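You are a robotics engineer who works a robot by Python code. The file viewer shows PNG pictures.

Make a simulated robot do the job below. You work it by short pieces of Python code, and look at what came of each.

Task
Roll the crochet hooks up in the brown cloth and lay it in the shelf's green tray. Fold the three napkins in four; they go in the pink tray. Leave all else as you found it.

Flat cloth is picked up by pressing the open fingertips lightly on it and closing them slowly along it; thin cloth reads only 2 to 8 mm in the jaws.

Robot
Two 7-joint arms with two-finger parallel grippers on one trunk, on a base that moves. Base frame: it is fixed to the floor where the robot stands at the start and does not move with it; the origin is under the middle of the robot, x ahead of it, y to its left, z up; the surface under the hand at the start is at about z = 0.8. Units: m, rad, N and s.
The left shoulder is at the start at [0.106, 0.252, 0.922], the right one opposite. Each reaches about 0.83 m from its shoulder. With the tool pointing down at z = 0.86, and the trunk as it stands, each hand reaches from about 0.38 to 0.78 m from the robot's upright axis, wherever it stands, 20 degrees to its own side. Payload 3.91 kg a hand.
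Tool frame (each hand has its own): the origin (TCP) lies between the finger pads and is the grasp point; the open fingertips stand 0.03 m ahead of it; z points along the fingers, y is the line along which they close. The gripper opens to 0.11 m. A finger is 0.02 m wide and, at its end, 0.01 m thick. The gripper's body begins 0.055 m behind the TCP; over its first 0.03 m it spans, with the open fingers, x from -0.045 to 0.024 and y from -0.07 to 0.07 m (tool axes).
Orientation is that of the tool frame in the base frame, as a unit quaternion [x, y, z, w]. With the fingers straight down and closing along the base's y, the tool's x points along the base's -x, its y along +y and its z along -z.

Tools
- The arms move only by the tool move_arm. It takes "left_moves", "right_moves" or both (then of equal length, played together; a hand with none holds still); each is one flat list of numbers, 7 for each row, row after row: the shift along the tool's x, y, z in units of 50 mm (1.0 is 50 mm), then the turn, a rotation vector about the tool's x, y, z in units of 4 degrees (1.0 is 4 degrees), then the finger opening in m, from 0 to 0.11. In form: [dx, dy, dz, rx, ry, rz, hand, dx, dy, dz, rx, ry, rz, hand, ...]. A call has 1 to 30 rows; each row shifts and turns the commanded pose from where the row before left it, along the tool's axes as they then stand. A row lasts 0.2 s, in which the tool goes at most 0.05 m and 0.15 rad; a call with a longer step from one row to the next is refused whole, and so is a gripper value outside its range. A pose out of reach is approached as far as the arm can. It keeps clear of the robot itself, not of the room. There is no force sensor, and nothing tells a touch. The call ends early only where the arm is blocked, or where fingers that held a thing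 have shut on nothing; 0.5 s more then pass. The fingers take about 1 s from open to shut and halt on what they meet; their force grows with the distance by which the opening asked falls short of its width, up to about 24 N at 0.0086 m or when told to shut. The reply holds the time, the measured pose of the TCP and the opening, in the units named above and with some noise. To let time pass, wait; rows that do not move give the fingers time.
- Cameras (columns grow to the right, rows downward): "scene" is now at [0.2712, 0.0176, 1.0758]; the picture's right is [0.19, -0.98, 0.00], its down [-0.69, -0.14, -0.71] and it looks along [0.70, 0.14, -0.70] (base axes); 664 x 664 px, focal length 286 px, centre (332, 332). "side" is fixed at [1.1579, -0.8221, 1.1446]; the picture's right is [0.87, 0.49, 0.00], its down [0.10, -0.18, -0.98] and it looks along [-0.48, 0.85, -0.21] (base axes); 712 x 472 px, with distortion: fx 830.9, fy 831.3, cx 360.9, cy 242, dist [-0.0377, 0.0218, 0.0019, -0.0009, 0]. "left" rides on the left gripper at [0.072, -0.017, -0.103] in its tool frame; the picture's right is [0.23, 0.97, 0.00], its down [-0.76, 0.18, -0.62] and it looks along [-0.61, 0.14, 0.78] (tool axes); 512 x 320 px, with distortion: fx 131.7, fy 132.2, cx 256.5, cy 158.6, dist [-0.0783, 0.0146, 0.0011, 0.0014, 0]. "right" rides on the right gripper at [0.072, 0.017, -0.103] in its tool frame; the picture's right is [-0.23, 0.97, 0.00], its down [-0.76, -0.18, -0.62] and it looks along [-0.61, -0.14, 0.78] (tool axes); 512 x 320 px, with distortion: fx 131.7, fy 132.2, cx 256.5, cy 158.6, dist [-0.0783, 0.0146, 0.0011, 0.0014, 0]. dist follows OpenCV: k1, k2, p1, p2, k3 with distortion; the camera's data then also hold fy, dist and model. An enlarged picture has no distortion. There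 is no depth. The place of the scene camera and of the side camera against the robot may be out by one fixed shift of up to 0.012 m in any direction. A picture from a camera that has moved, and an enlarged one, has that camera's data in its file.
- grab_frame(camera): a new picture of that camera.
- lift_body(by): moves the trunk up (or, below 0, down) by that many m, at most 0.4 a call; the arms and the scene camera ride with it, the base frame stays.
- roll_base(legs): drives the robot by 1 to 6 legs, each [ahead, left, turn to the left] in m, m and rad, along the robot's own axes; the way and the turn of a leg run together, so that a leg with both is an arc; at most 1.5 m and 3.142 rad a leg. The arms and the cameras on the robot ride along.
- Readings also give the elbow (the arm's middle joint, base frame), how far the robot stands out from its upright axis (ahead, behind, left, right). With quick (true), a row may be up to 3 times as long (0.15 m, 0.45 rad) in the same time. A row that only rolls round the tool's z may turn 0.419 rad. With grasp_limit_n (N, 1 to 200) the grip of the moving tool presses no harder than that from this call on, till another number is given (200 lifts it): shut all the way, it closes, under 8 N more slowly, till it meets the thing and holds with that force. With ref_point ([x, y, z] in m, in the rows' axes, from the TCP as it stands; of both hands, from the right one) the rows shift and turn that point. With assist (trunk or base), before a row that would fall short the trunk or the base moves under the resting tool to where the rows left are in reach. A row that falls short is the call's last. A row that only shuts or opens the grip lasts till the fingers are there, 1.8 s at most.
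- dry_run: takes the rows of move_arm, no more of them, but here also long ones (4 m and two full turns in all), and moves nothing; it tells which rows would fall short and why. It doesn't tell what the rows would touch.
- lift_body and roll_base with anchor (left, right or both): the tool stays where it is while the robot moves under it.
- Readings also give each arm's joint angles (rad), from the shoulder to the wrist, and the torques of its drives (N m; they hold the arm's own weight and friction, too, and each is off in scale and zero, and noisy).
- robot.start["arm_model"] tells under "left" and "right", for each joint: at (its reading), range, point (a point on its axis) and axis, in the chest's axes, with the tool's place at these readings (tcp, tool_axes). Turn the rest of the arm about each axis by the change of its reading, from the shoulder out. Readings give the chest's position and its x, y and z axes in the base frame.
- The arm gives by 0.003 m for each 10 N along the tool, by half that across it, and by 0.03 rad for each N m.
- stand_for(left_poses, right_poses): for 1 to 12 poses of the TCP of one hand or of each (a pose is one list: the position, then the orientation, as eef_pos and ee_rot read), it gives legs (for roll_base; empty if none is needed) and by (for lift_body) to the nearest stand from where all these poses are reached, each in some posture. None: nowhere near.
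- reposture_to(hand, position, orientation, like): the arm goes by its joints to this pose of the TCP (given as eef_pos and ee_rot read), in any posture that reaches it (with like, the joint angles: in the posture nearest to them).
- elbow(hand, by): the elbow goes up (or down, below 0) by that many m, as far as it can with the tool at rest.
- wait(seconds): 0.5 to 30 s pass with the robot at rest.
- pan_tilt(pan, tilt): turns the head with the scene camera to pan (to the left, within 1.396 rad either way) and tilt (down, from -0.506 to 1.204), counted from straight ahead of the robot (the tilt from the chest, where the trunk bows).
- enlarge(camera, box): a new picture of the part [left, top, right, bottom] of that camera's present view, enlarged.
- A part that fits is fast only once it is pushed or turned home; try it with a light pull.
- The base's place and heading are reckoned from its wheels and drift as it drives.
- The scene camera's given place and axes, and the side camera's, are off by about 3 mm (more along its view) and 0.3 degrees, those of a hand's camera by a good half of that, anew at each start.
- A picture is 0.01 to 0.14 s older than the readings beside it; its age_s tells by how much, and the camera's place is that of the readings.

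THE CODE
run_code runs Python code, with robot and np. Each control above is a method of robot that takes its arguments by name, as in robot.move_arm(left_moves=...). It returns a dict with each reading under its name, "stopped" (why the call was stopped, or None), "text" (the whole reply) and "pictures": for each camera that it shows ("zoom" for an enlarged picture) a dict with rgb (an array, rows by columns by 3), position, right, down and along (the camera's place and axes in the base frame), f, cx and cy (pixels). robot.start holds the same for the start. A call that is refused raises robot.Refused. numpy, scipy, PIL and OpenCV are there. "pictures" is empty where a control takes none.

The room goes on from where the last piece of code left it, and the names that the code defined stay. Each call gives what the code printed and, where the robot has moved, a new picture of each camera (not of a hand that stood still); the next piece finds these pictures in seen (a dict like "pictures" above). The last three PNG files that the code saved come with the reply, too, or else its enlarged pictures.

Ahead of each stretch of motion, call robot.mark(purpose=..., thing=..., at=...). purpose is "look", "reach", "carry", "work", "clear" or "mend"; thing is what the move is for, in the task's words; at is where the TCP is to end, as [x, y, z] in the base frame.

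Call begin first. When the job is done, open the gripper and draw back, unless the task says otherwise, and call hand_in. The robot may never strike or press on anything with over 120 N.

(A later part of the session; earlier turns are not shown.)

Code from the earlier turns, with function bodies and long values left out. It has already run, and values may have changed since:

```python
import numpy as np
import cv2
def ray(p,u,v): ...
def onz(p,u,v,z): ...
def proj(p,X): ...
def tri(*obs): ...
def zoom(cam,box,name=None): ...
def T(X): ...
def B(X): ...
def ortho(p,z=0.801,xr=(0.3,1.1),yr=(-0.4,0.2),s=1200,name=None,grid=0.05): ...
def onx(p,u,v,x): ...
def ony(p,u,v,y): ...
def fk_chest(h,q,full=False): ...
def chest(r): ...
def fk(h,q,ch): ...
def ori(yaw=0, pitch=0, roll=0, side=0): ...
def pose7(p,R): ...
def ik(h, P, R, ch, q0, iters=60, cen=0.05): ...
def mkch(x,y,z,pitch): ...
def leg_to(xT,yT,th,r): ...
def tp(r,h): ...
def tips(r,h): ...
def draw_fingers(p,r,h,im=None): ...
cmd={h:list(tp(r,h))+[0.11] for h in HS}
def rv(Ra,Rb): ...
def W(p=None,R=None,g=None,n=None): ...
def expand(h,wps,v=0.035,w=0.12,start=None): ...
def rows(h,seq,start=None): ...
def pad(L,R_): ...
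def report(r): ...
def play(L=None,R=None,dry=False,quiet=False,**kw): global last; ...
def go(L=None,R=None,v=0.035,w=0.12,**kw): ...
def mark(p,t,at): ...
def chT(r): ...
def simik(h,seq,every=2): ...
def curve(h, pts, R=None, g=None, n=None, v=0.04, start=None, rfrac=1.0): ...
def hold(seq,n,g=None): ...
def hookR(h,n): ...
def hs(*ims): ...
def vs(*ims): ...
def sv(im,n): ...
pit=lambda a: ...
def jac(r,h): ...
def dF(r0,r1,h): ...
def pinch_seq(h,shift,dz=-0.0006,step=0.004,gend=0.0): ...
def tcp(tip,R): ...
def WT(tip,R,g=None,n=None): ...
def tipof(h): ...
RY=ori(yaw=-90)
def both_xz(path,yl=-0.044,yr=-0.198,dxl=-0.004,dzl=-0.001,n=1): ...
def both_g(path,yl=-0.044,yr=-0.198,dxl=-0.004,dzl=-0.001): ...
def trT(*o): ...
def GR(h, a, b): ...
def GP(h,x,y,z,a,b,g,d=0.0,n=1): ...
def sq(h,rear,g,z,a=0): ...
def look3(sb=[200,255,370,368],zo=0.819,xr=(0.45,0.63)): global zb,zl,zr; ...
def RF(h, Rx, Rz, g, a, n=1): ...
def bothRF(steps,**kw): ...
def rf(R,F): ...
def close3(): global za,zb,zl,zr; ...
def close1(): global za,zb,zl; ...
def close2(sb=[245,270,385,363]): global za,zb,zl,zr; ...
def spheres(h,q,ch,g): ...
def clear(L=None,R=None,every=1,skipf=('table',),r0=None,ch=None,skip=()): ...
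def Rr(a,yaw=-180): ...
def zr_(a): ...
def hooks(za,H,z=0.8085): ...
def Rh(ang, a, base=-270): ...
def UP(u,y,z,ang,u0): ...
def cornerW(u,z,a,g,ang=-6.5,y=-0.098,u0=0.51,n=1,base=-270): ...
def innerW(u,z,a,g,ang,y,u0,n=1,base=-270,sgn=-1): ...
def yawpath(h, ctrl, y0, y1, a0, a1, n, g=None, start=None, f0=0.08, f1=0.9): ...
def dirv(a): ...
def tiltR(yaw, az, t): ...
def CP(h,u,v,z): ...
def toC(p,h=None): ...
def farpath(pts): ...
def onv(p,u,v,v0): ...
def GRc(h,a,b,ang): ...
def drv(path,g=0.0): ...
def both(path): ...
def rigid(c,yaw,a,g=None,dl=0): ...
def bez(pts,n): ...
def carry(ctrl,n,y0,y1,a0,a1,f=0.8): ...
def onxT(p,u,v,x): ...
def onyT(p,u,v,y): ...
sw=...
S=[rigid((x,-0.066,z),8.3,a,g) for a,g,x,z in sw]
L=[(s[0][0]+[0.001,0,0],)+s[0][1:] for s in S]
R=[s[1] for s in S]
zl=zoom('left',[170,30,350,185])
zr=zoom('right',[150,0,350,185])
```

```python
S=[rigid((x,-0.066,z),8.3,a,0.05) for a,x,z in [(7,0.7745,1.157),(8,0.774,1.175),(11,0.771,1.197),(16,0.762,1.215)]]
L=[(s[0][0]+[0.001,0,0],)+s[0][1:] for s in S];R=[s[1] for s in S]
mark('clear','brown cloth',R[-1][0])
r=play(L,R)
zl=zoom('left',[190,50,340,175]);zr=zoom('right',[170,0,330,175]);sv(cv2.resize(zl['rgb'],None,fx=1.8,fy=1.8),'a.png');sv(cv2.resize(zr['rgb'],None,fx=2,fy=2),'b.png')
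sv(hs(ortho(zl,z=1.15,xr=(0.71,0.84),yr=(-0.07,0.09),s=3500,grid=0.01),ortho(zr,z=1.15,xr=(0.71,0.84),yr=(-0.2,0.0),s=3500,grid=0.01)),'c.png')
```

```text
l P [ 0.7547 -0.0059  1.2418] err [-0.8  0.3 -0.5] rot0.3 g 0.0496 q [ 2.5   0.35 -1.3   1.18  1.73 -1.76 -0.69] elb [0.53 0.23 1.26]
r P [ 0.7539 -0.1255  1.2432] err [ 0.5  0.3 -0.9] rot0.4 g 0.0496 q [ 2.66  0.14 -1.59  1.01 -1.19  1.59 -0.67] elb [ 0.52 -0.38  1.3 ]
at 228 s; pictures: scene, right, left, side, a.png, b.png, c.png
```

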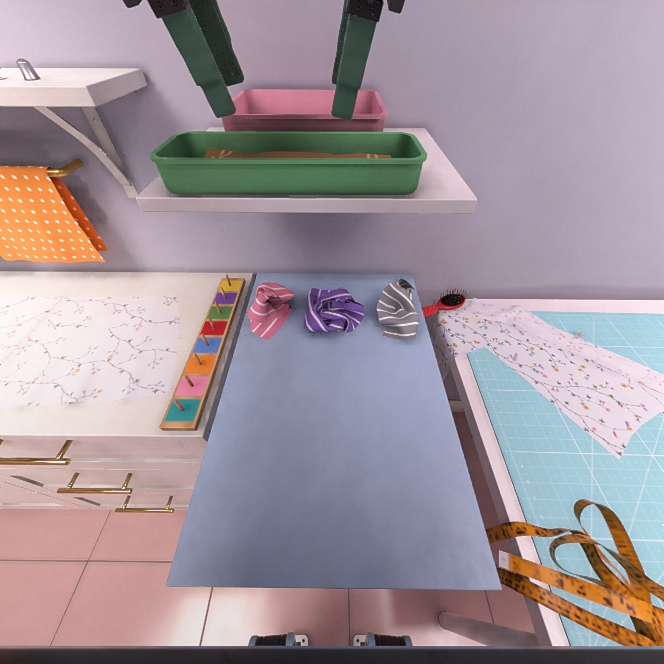

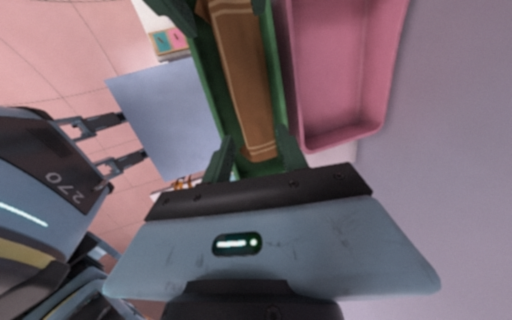

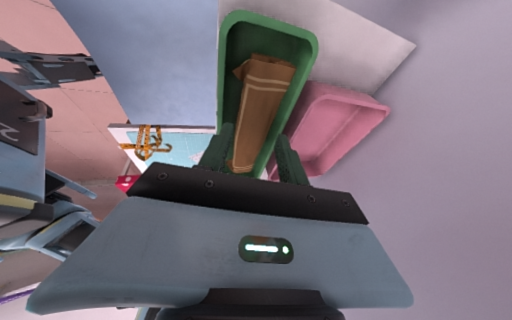

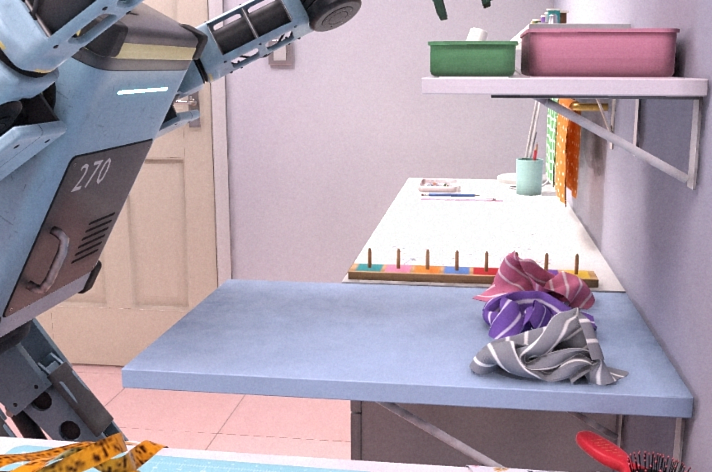

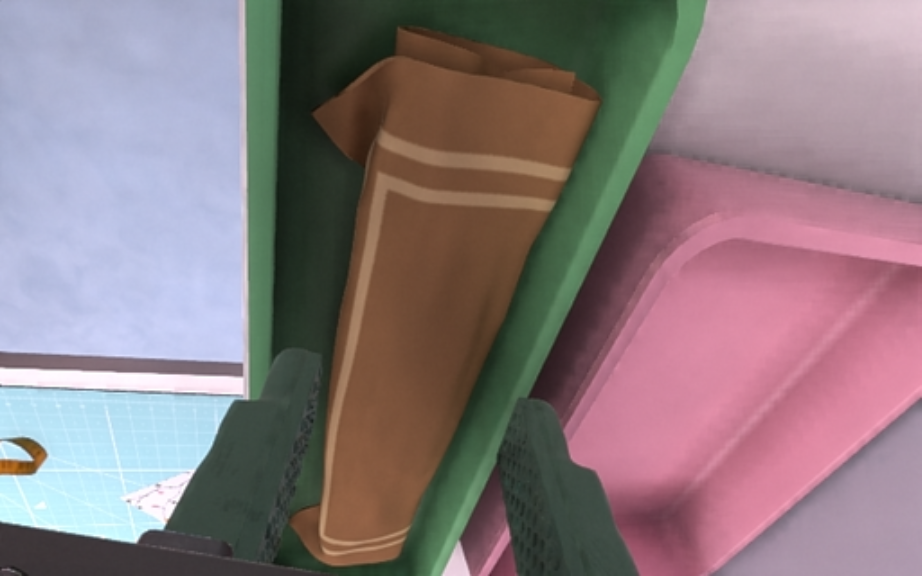

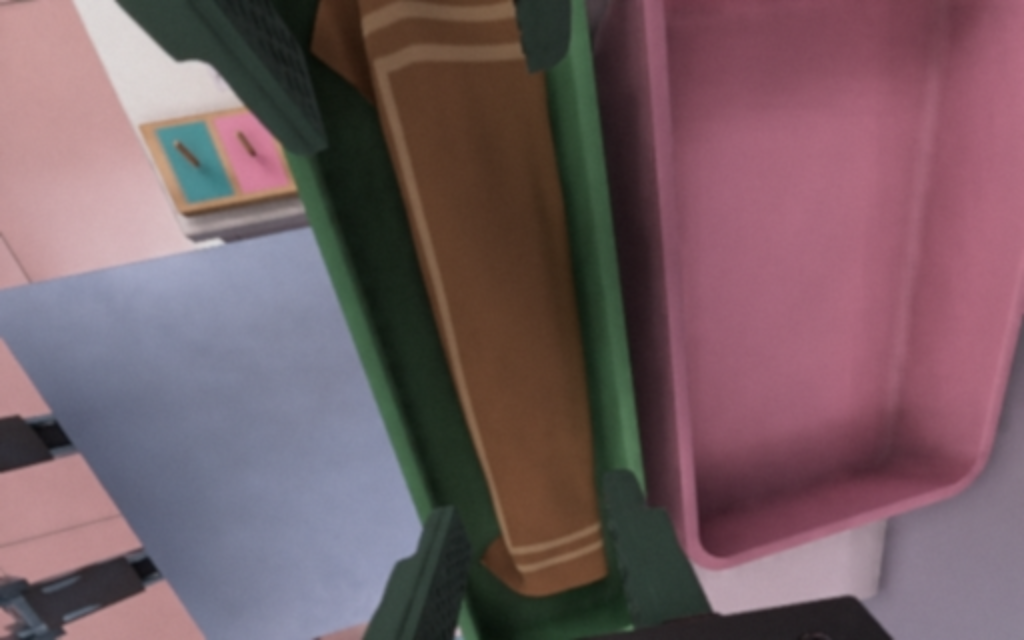

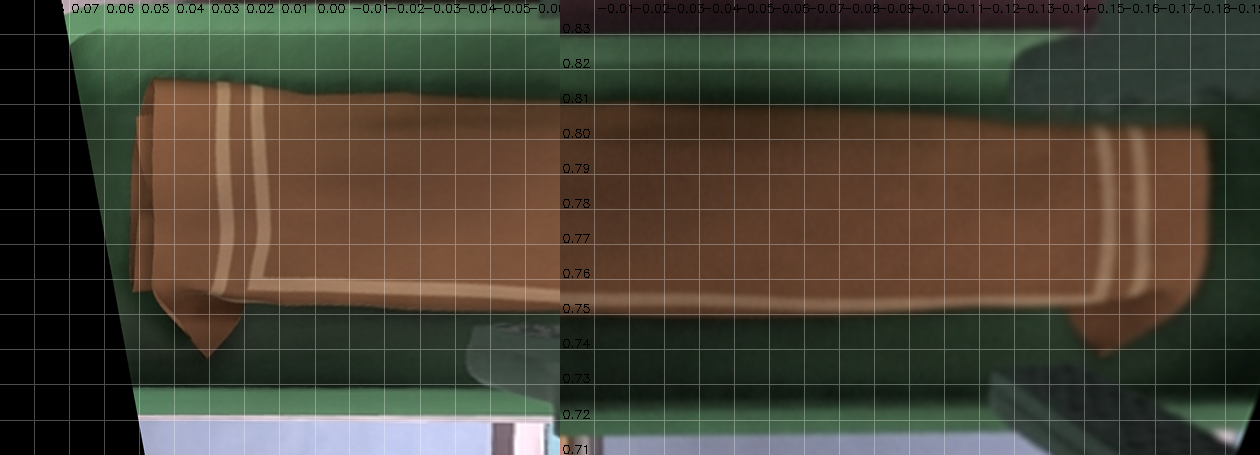

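```python
z1=zoom('scene',[238,270,308,345]);z2=zoom('scene',[297,275,372,345]);z3=zoom('scene',[362,270,432,345])
sv(hs(z1['rgb'],z2['rgb'],z3['rgb']),'a.png')
zs=zoom('side',[462,240,640,395],'b.png')
zs2=zoom('side',[462,295,640,395],'c.png')
```

```text
at 228 s; pictures: a.png, b.png, c.png
```

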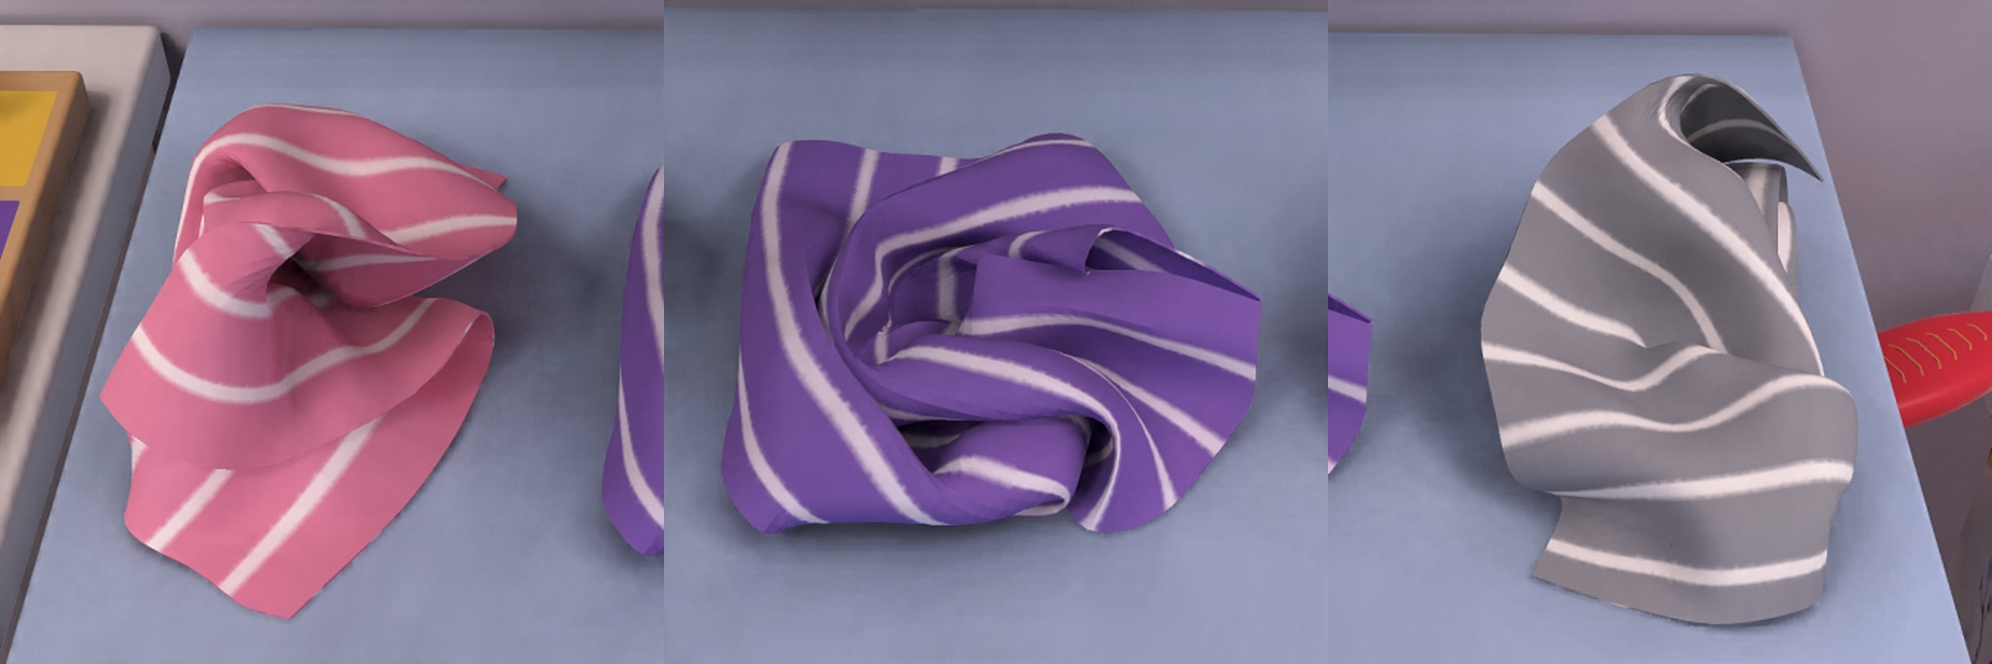

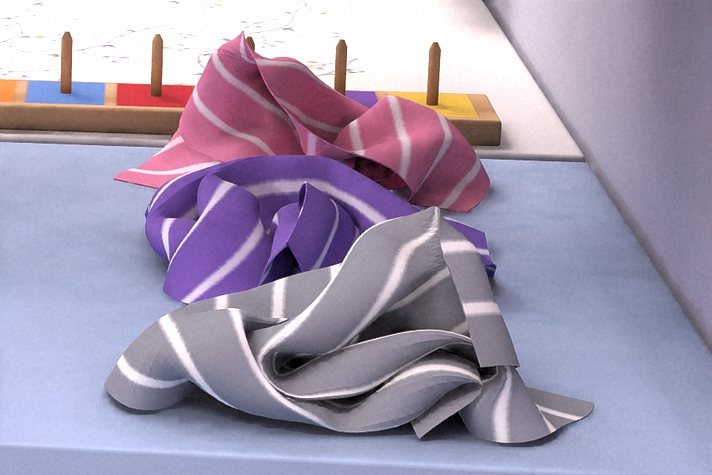

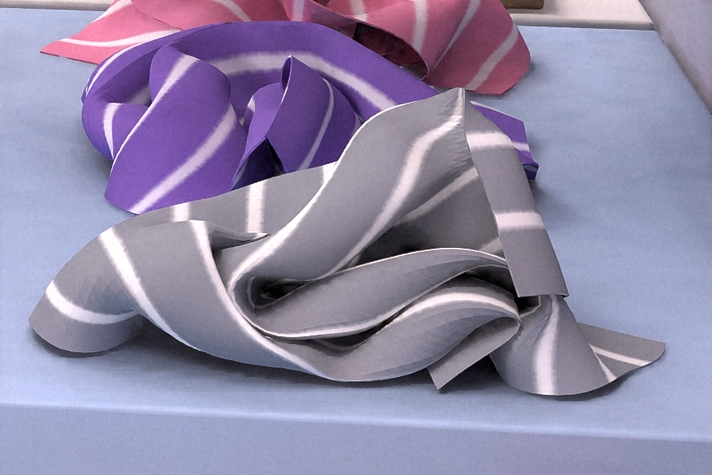

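```python
print('pink front',trT((z1,291,618),(zs,114,179)))
print('pink raised?',trT((z1,100,397),(zs,178,135)))
print('pink peak',trT((z1,310,235),(zs,243,33)),trT((z1,258,225),(zs,243,33)))
a,b,c=[T(onz(z1,u,v,0.802)) for u,v in[(291,618),(228,592),(153,549)]];print(a,b,c,np.linalg.norm(a-b),np.linalg.norm(b-c))
print('pink back',trT((z1,507,178),(zs,475,208)))
print('grey corners',trT((z3,1823-1328,180),(zs,520,366)),trT((z3,1823-1328,180),(zs,593,403)),T(onz(z3,1532-1328,576,0.802)),T(onz(zs,419,440,0.802)),T(onz(zs,593,403,0.802)))
print('purple',trT((z2,1260-664,298),(zs,300,272)),trT((z2,1105-664,230),(zs,305,182)),trT((z2,977-664,255),(zs,275,215)))
zs3=zoom('side',[468,245,570,315],'a.png');z1b=zoom('scene',[243,295,298,345],'b.png')
```

```text
pink front (array([0.7755, 0.0283, 0.8007]), [0.0007, 0.0007])
pink raised? (array([0.8152, 0.0764, 0.8208]), [0.0111, 0.0111])
pink peak (array([0.8338, 0.0202, 0.8766]), [0.0028, 0.0028]) (array([0.8358, 0.0329, 0.8754]), [0.0008, 0.0008])
[0.7736 0.0276 0.802 ] [0.7819 0.0445 0.802 ] [0.7959 0.0656 0.802 ] 0.018742201381221013 0.02539730075952227
pink back (array([ 0.9432, -0.0086,  0.8016]), [0.0029, 0.0029])
grey corners (array([ 0.9158, -0.3108,  0.829 ]), [0.0056, 0.0056]) (array([ 0.9377, -0.3174,  0.8156]), [0.0097, 0.0097]) [ 0.7884 -0.2213  0.802 ] [ 0.8865 -0.3065  0.802 ] [ 0.9553 -0.2598  0.802 ]
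purple (array([ 0.8526, -0.1839,  0.8258]), [0.0017, 0.0017]) (array([ 0.8546, -0.1427,  0.8505]), [0.0007, 0.0007]) (array([ 0.8507, -0.112 ,  0.8335]), [0.0082, 0.0082])
at 228 s; pictures: a.png, b.png
```

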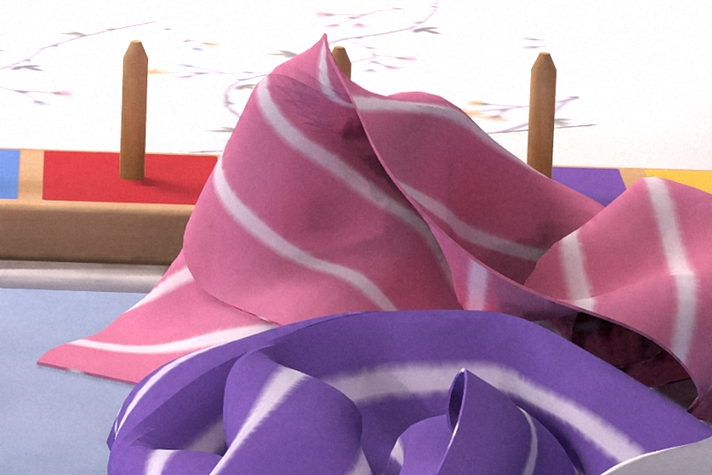

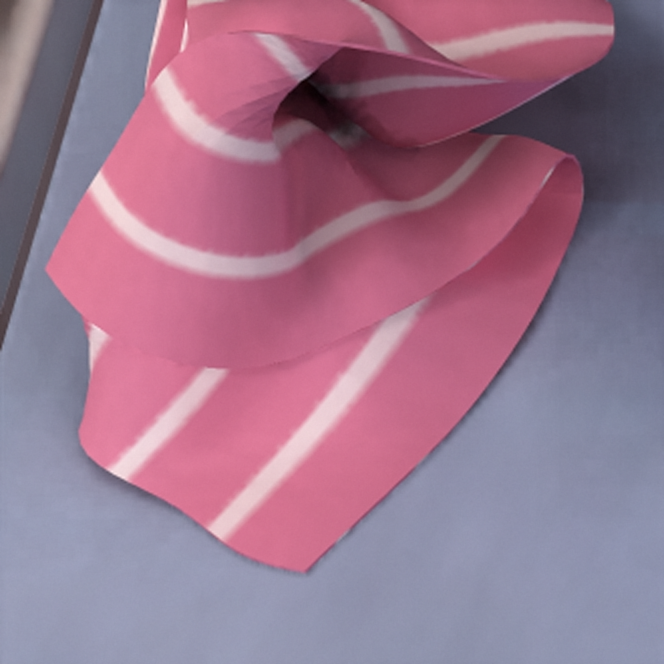

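```python
def pleatR(az,t=35): return tiltR(az-180,az,t)
RA=pleatR(14,35)
L=curve('left',[tcp([0.60,0.0,1.24],RA),tcp([0.56,0.0,0.92],RA),tcp([0.66,0.0,0.86],RA),tcp([0.772,0.026,0.835],RA)],R=RA,g=0.03,n=22,rfrac=0.8)
RB=ori(side=75)@ori().T@RY
R=curve('right',[tcp([0.60,-0.14,1.25],RB),tcp([0.58,-0.26,1.12],RB),tcp([0.60,-0.27,0.96],RB)],R=RB,g=0.06,n=22)
print(clear(L,R));play(L,R,dry=True)
```

```text
{('left', 'green'): (np.float64(0.024), 4, 'fing'), ('right', 'green'): (np.float64(0.034), 0, 'fing'), 'arms': (np.float64(0.029), 0, 'box', 'cam')} jointmargin {'left': np.float64(0.26), 'right': np.float64(0.34)}
{'left': array([ 1.958 ,  0.5071, -1.7457,  1.7827,  0.8056, -1.388 , -1.4807]), 'right': array([ 1.3168,  1.2147, -1.0078,  2.015 , -0.6031,  0.8527, -1.3803])}
22 rows: every row is in reach
at 228 s; pictures: scene, side
```

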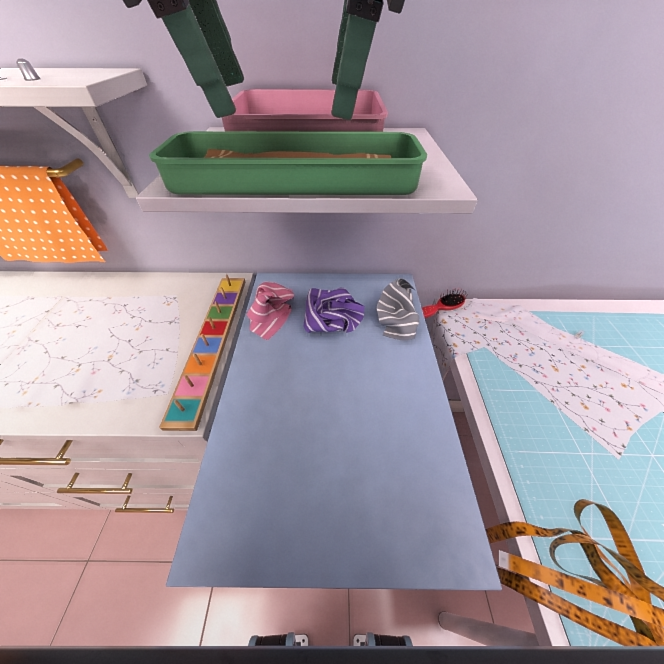

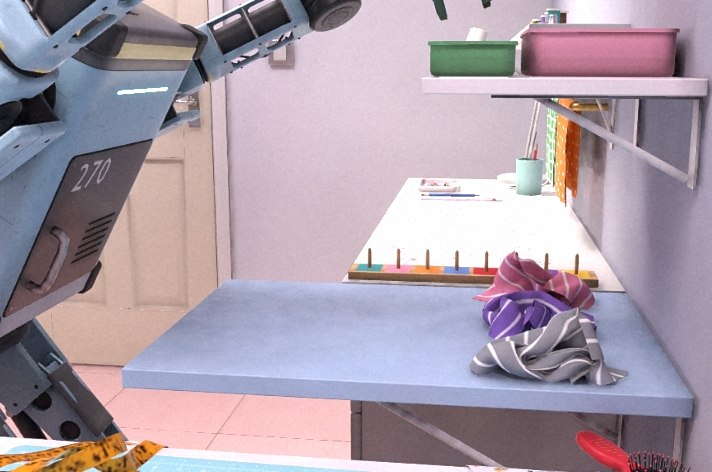

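```python
L=curve('left',[tcp([0.59,0.0,1.27],RA),tcp([0.56,0.0,0.92],RA),tcp([0.66,0.0,0.86],RA),tcp([0.772,0.026,0.835],RA)],R=RA,g=0.03,n=22,rfrac=0.8)
R=curve('right',[tcp([0.60,-0.14,1.27],RB),tcp([0.57,-0.26,1.12],RB),tcp([0.54,-0.26,0.95],RB)],R=RB,g=0.06,n=22)
clear(L,R)
mark('reach','pink napkin',tcp([0.795,0.03,0.806],RA))
r=play(L,R)
zl=zoom('left',[170,20,350,175],'a.png');zs=zoom('side',[440,225,620,345],'b.png');za=zoom('scene',[230,270,330,360],'c.png')
```

```text
{('left', 'green'): (np.float64(0.035), 0, 'fing'), ('right', 'green'): (np.float64(0.036), 0, 'fing'), 'arms': (np.float64(0.029), 0, 'box', 'cam')} jointmargin {'left': np.float64(0.26), 'right': np.float64(0.22)}
l P [0.7535 0.0213 0.8594] err [-1.8 -0.5 -0.2] rot0.2 g 0.0297 q [ 2.09  0.48 -1.91  1.79  0.88 -1.3  -1.4 ] elb [0.54 0.27 1.11]
r P [ 0.5404 -0.2901  0.958 ] err [ 0.4 -1.2  0.2] rot0.2 g 0.0585 q [ 1.66  1.37 -1.51  2.22 -0.43  0.67 -1.59] elb [ 0.33 -0.68  1.08]
at 233 s; pictures: scene, right, left, side, a.png, b.png, c.png
```

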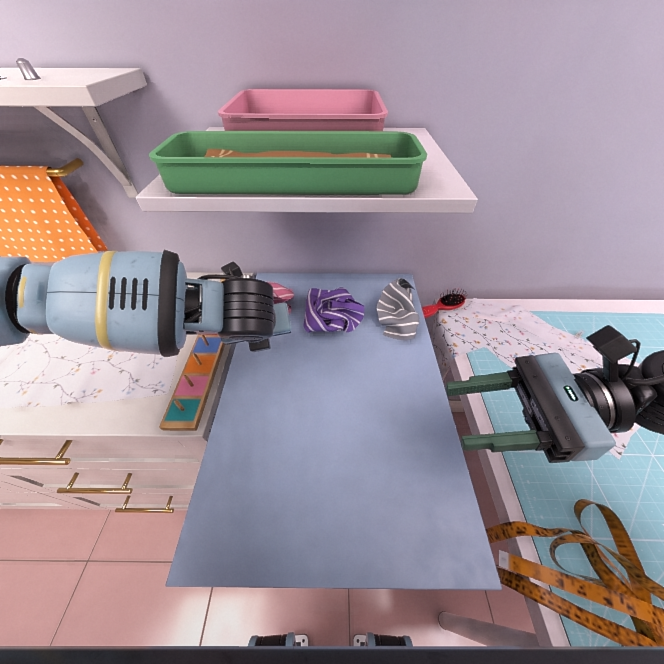

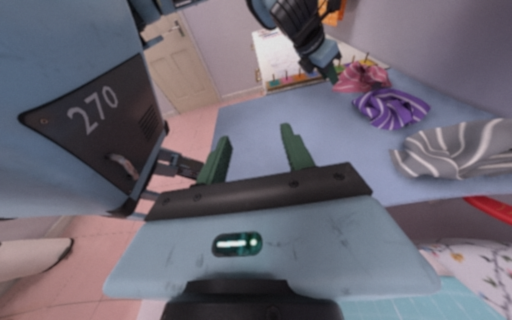

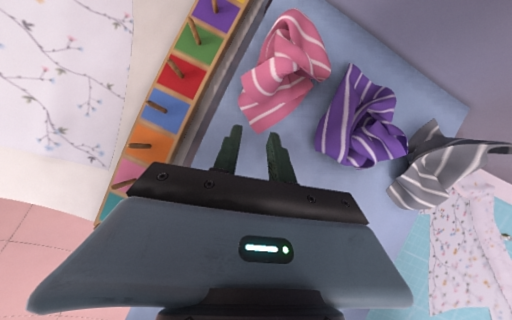

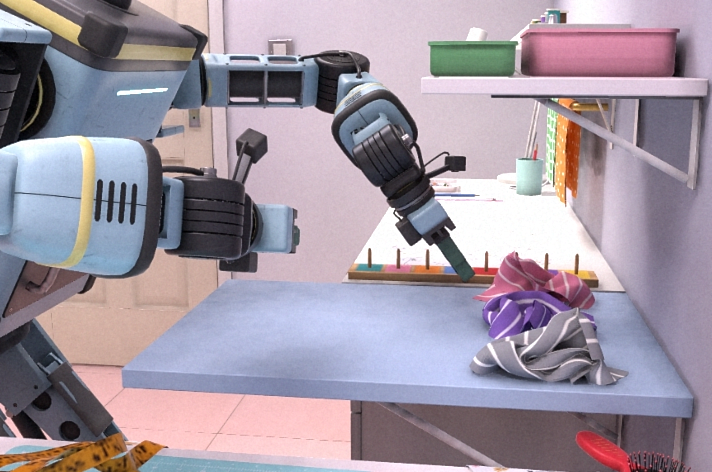

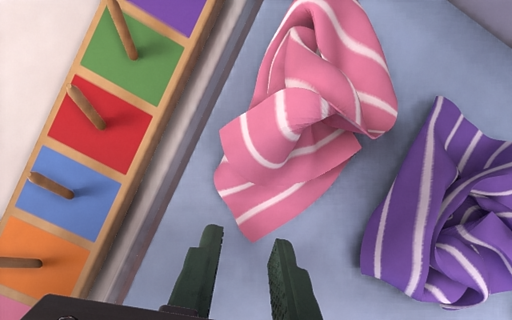

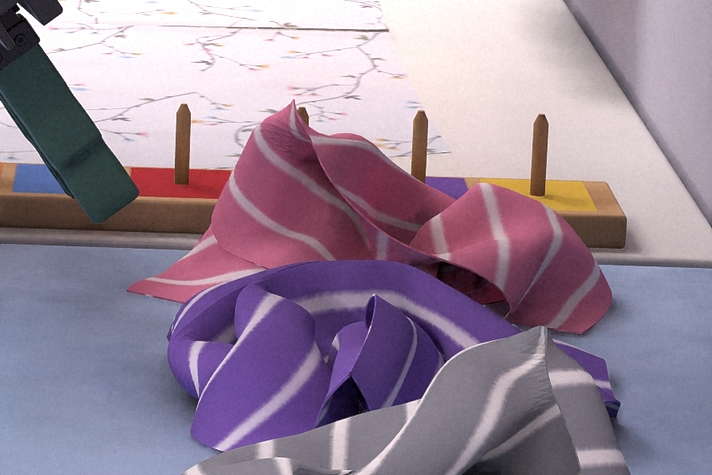

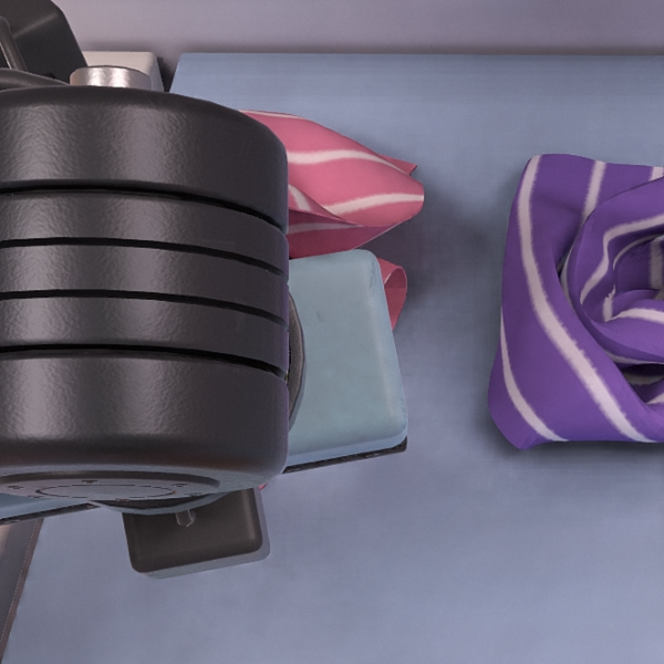

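```python
zp=zoom('left',[225,0,345,140]);zv=zoom('left',[305,50,420,180]);zg=zoom('left',[380,105,512,225])
sv(hs(cv2.resize(zv['rgb'],None,fx=1.4,fy=1.4),cv2.resize(zg['rgb'],None,fx=1.4,fy=1.4)),'b.png')
sv(ortho(zl,z=0.801,xr=(0.75,0.88),yr=(-0.04,0.11),s=5000,grid=0.01),'a.png')
print('raised corner',trT((zl,220,132),(z1,100,397)),'front',trT((zl,254,242),(z1,291,618)),T(onz(zl,254,242,0.801)))
print('hem',trT((zl,262,186),(z1,210,468)), 'fold',trT((zl,360,147),(z1,490,325)))
```

```text
raised corner (array([0.8247, 0.074 , 0.8288]), [0.0048, 0.0048]) front (array([0.7781, 0.0245, 0.8   ]), [0.0046, 0.0046]) [0.7804 0.0206 0.801 ]
hem (array([0.8036, 0.04  , 0.8305]), [0.0085, 0.0085]) fold (array([ 0.8647, -0.0154,  0.8189]), [0.0039, 0.0039])
at 233 s; pictures: b.png, a.png
```

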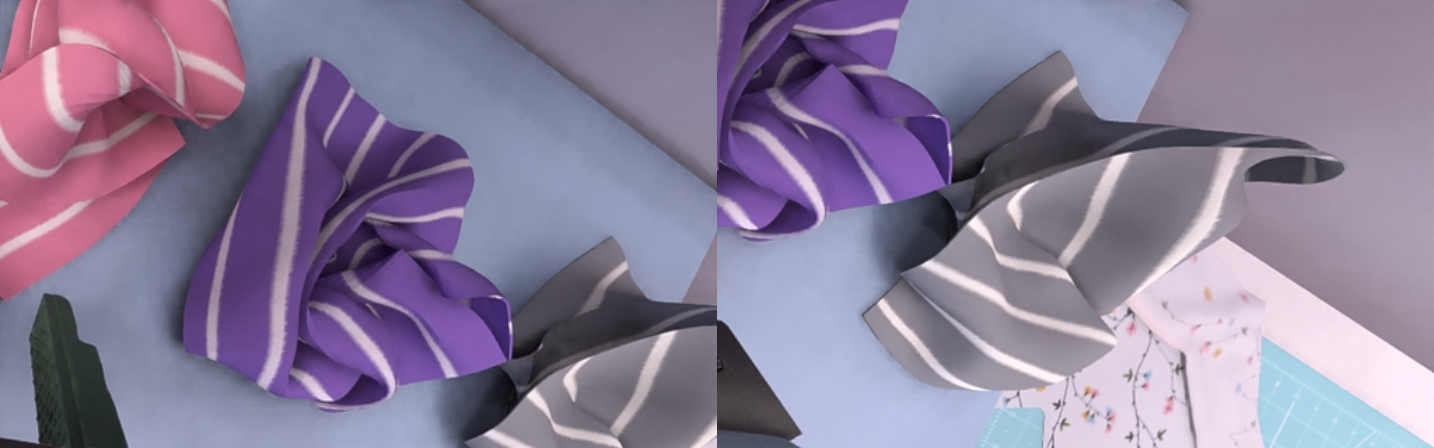

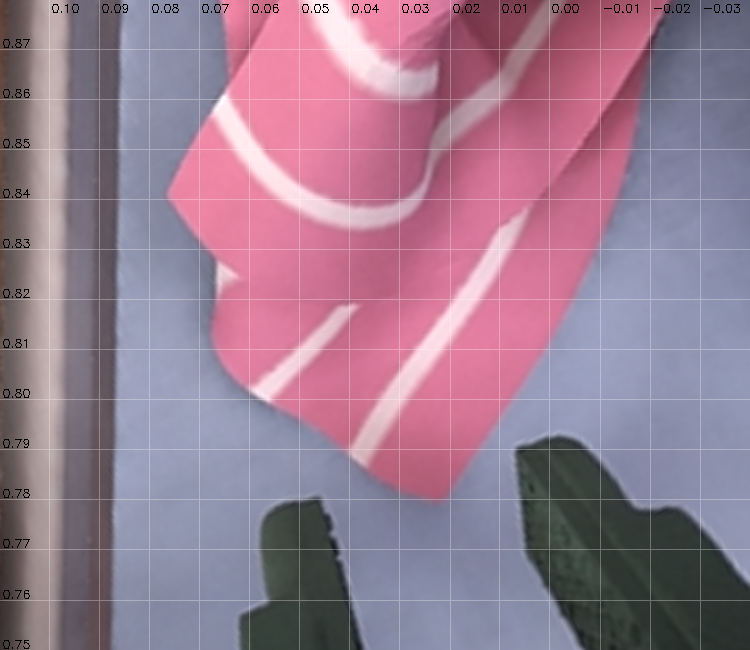

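```python
ZC={'left':0.801,'right':0.8032}
def pleat_tip(h,corner,az,t=35,d=0.021):
    tr_=np.radians(t);c=np.r_[corner[:2],0]+(d+0.008*np.cos(tr_)+0.002*np.sin(tr_))*dirv(az)
    c[2]=ZC[h]+0.008*np.sin(tr_)+0.002*(np.cos(tr_)-1);return c
RA=pleatR(15,35);c=pleat_tip('left',np.array([0.7815,0.021]),15,35,0.0205);print(c)
L=expand('left',[WT(c+[-0.016,-0.003,0.017],RA,0.027,n=1),WT(c+[-0.006,-0.001,0.007],RA,n=1),WT(c+[-0.001,0,0.002],RA,n=1),WT(c+[0,0,-0.001],RA,n=1)])
r=play(L,None)
mark('work','pink napkin',cmd['left'][0])
r=play(pinch_seq('left',-0.008*dirv(15)),None)
zl=zoom('left',[200,60,330,175],'a.png');zs=zoom('side',[440,235,560,315],'b.png')
```

```text
[0.8087 0.0283 0.8052]
l P [0.7901 0.0231 0.8301] err [-2.  -0.7  1.3] rot0.3 g 0.0266 q [ 2.02  0.42 -1.91  1.6   0.86 -1.21 -1.46] elb [0.55 0.25 1.09]
r P [ 0.5402 -0.2901  0.958 ] err [ 0.2 -1.1  0.2] rot0.4 g 0.0585 q [ 1.66  1.37 -1.51  2.22 -0.43  0.67 -1.59] elb [ 0.33 -0.68  1.08]
l P [0.7834 0.0217 0.8299] err [-1.  -0.1  1.7] rot0.4 g 0.0008 q [ 2.02  0.43 -1.91  1.63  0.86 -1.22 -1.44] elb [0.55 0.25 1.09]
r P [ 0.5403 -0.2901  0.9578] err [ 0.3 -1.1  0. ] rot0.4 g 0.0585 q [ 1.66  1.37 -1.51  2.22 -0.43  0.67 -1.59] elb [ 0.33 -0.68  1.08]
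at 236 s; pictures: scene, left, side, a.png, b.png
```

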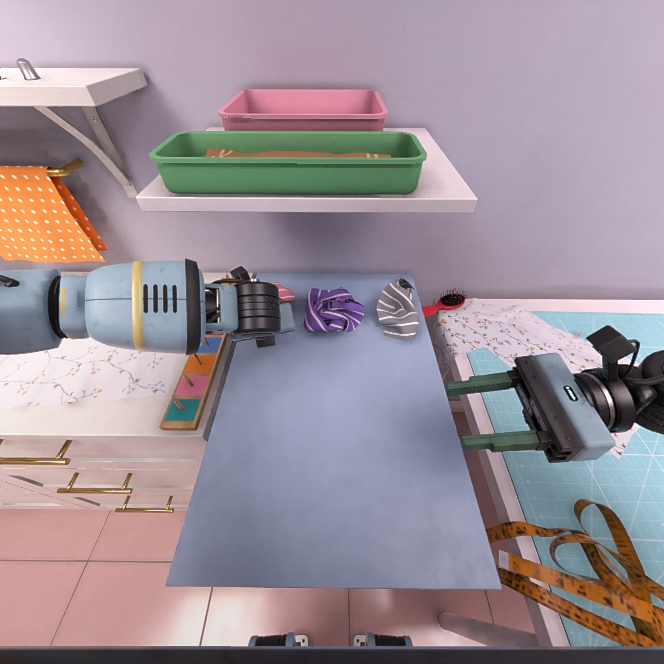

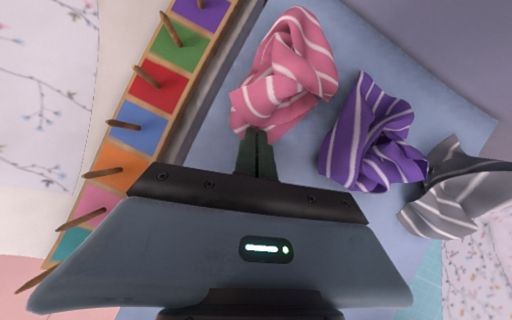

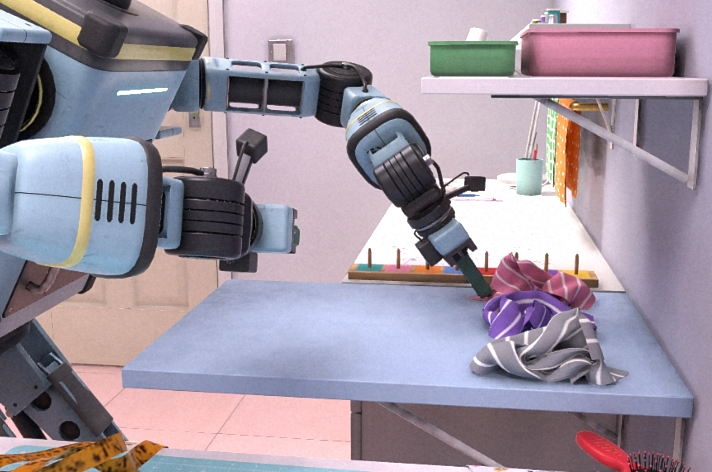

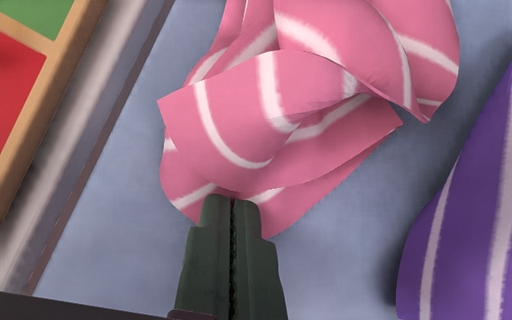

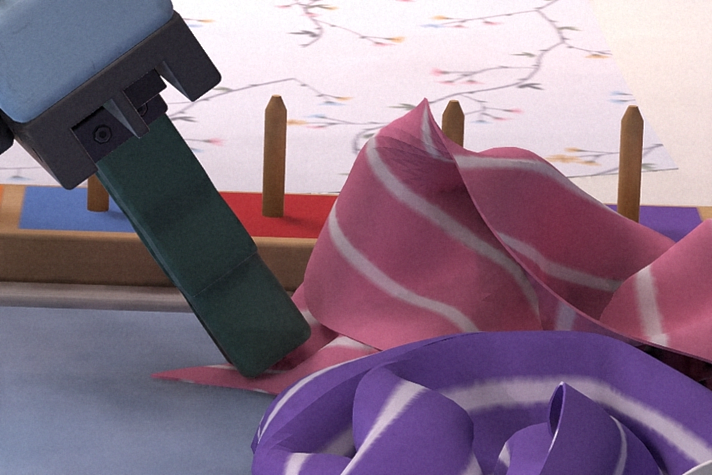

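```python
c=tipof('left').copy()
r=go([WT(c+[-0.002,0,0.004],RA,n=1),WT(c+[-0.008,-0.002,0.011],RA,n=1)])
zl=zoom('left',[200,60,330,175],'a.png');zs=zoom('side',[440,235,560,315],'b.png')
```

```text
l P [0.7747 0.0199 0.839 ] err [-1.7  0.1 -0.2] rot0.4 g 0.0003 q [ 2.04  0.44 -1.9   1.67  0.87 -1.25 -1.43] elb [0.55 0.26 1.1 ]
r P [ 0.5405 -0.2901  0.9578] err [ 0.5 -1.1  0. ] rot0.4 g 0.0585 q [ 1.66  1.37 -1.51  2.22 -0.43  0.67 -1.59] elb [ 0.33 -0.68  1.08]
at 237 s; pictures: scene, left, side, a.png, b.png
```

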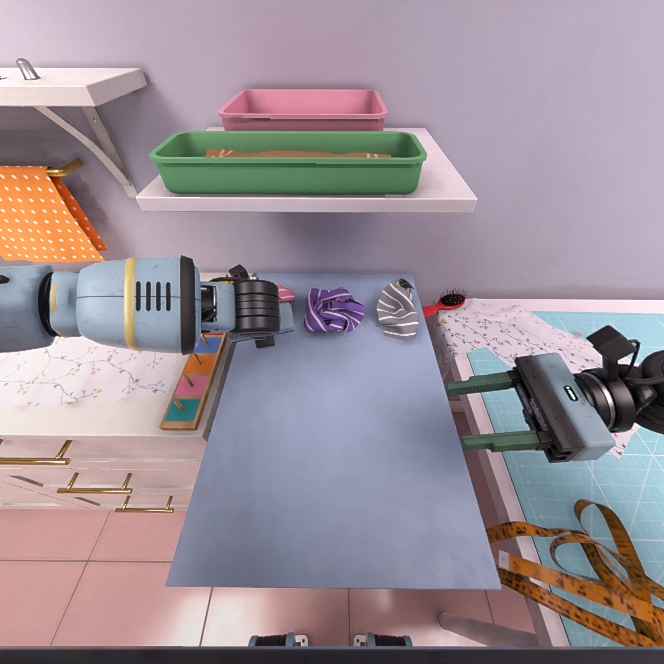

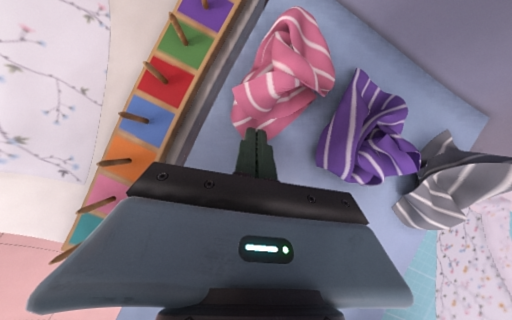

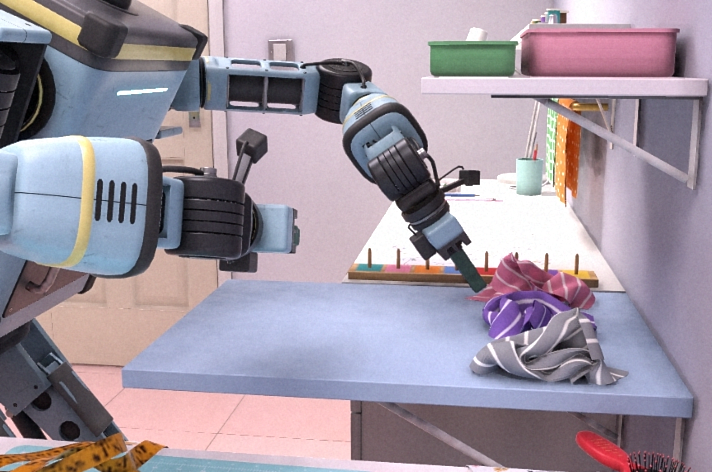

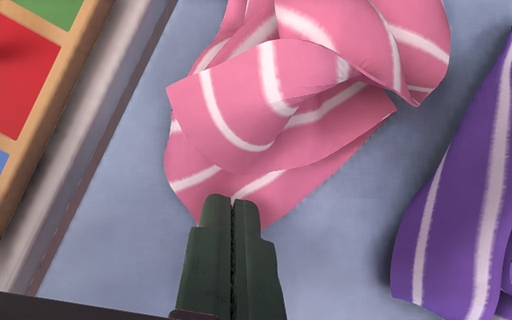

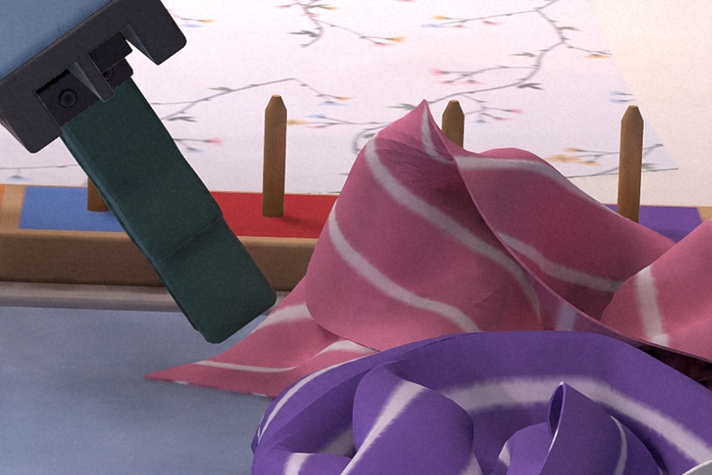

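```python
sv(ortho(zl,z=0.801,xr=(0.75,0.88),yr=(-0.04,0.11),s=5000,grid=0.01),'a.png')
print(onyT(zs,145,378,0.026))
```

```text
[0.7643 0.026  0.8011]
at 237 s; pictures: a.png
```

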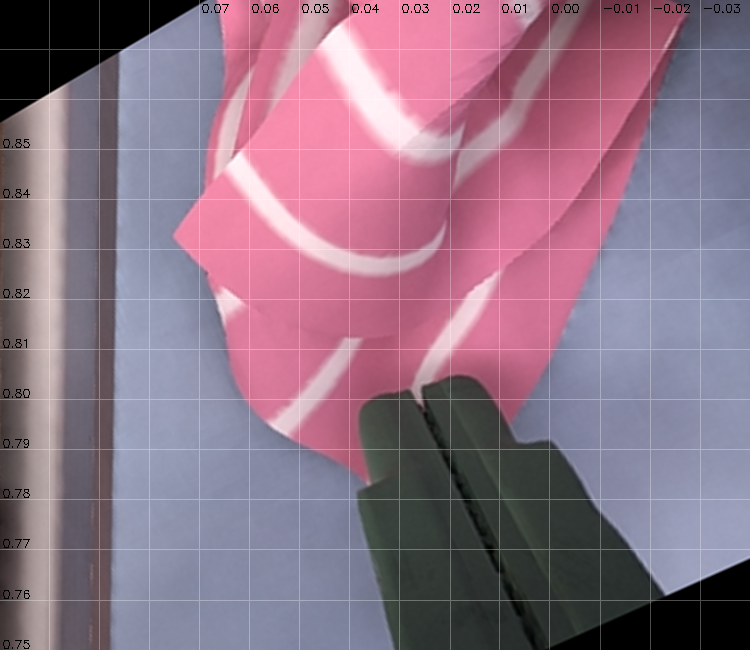

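```python
RA=pleatR(16,30);c=pleat_tip('left',np.array([0.7755,0.0193]),16,30,0.0245);print(c)
mark('mend','pink napkin',tcp(c,RA))
L=expand('left',[WT(c+[-0.010,-0.002,0.011],RA,0.039,n=3),WT(c+[-0.003,-0.001,0.004],RA,n=1),WT(c+[0,0,-0.0012],RA,n=1),WT(c+[-0.004,-0.001,-0.0015],RA,n=1)])
r=play(L,None,quiet=True)
P,Rm,g=cmd['left']
L=[(P-0.003*(i+1)*dirv(16)+[0,0,-0.0003],Rm,g) for i,g in enumerate([0.035,0.031,0.027,0.023,0.019])]
r=play(L,None)
zl=zoom('left',[200,60,330,175],'a.png');zs=zoom('side',[430,235,550,315],'b.png')
```

```text
[0.8067 0.0282 0.8047]
l P [0.7727 0.0184 0.8307] err [-1.1 -0.6  1.8] rot0.3 g 0.019 q [ 2.03  0.43 -1.89  1.62  0.96 -1.23 -1.48] elb [0.55 0.25 1.1 ]
r P [ 0.5403 -0.29    0.9578] err [ 0.3 -1.   0. ] rot0.4 g 0.0585 q [ 1.66  1.37 -1.51  2.22 -0.43  0.67 -1.59] elb [ 0.33 -0.68  1.08]
at 240 s; pictures: scene, left, side, a.png, b.png
```

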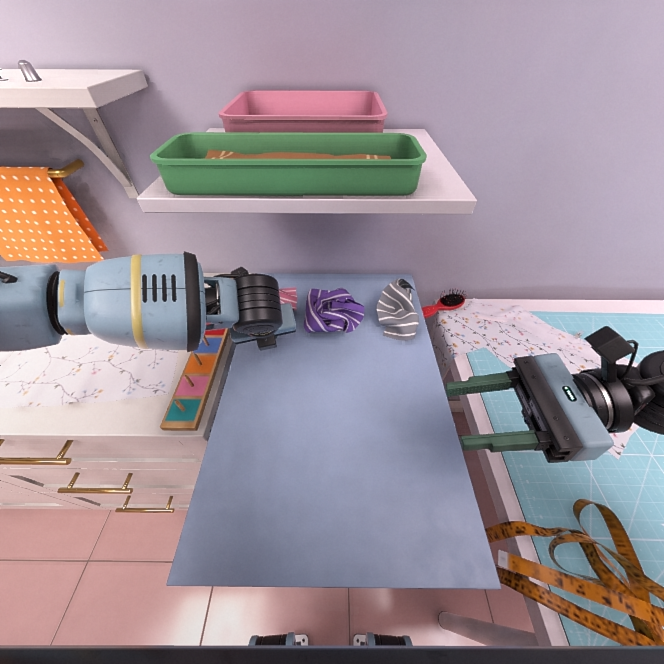

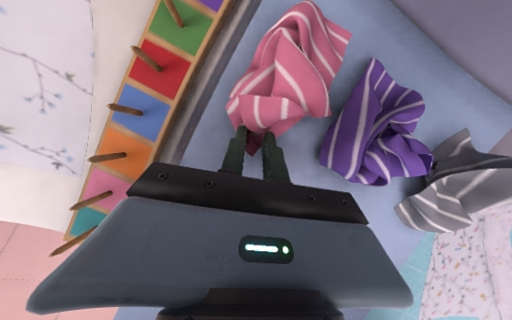

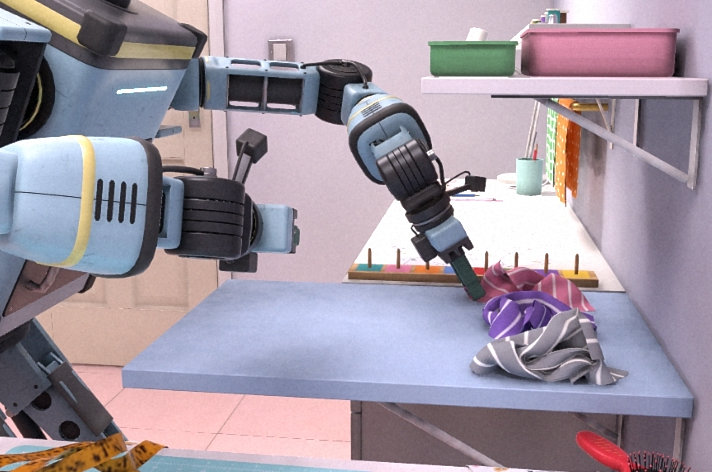

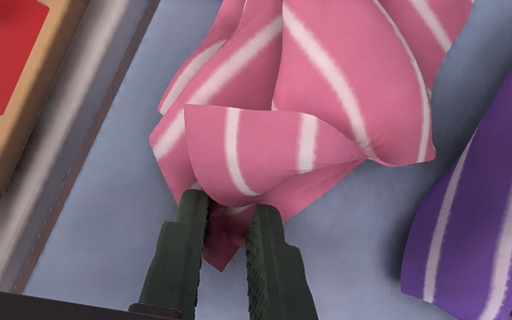

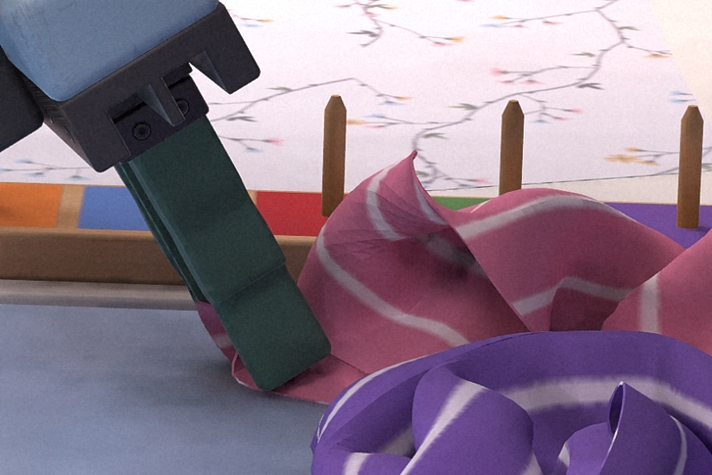

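```python
P,Rm,g=cmd['left']
L=[(P-0.004*(i+1)*dirv(16),Rm,g) for i,g in enumerate([0.015,0.011,0.0,0.0,0.0])]
r=play(L,None)
zl=zoom('left',[200,60,330,175],'a.png');zs=zoom('side',[420,235,540,315],'b.png')
```

```text
l P [0.7526 0.0129 0.8307] err [-2.  -0.6  1.8] rot0.4 g 0.0022 q [ 2.02  0.44 -1.9   1.7   0.93 -1.27 -1.41] elb [0.55 0.26 1.1 ]
r P [ 0.5403 -0.2902  0.9578] err [ 0.3 -1.2  0. ] rot0.4 g 0.0585 q [ 1.66  1.37 -1.51  2.22 -0.43  0.67 -1.59] elb [ 0.33 -0.68  1.08]
at 241 s; pictures: scene, left, side, a.png, b.png
```

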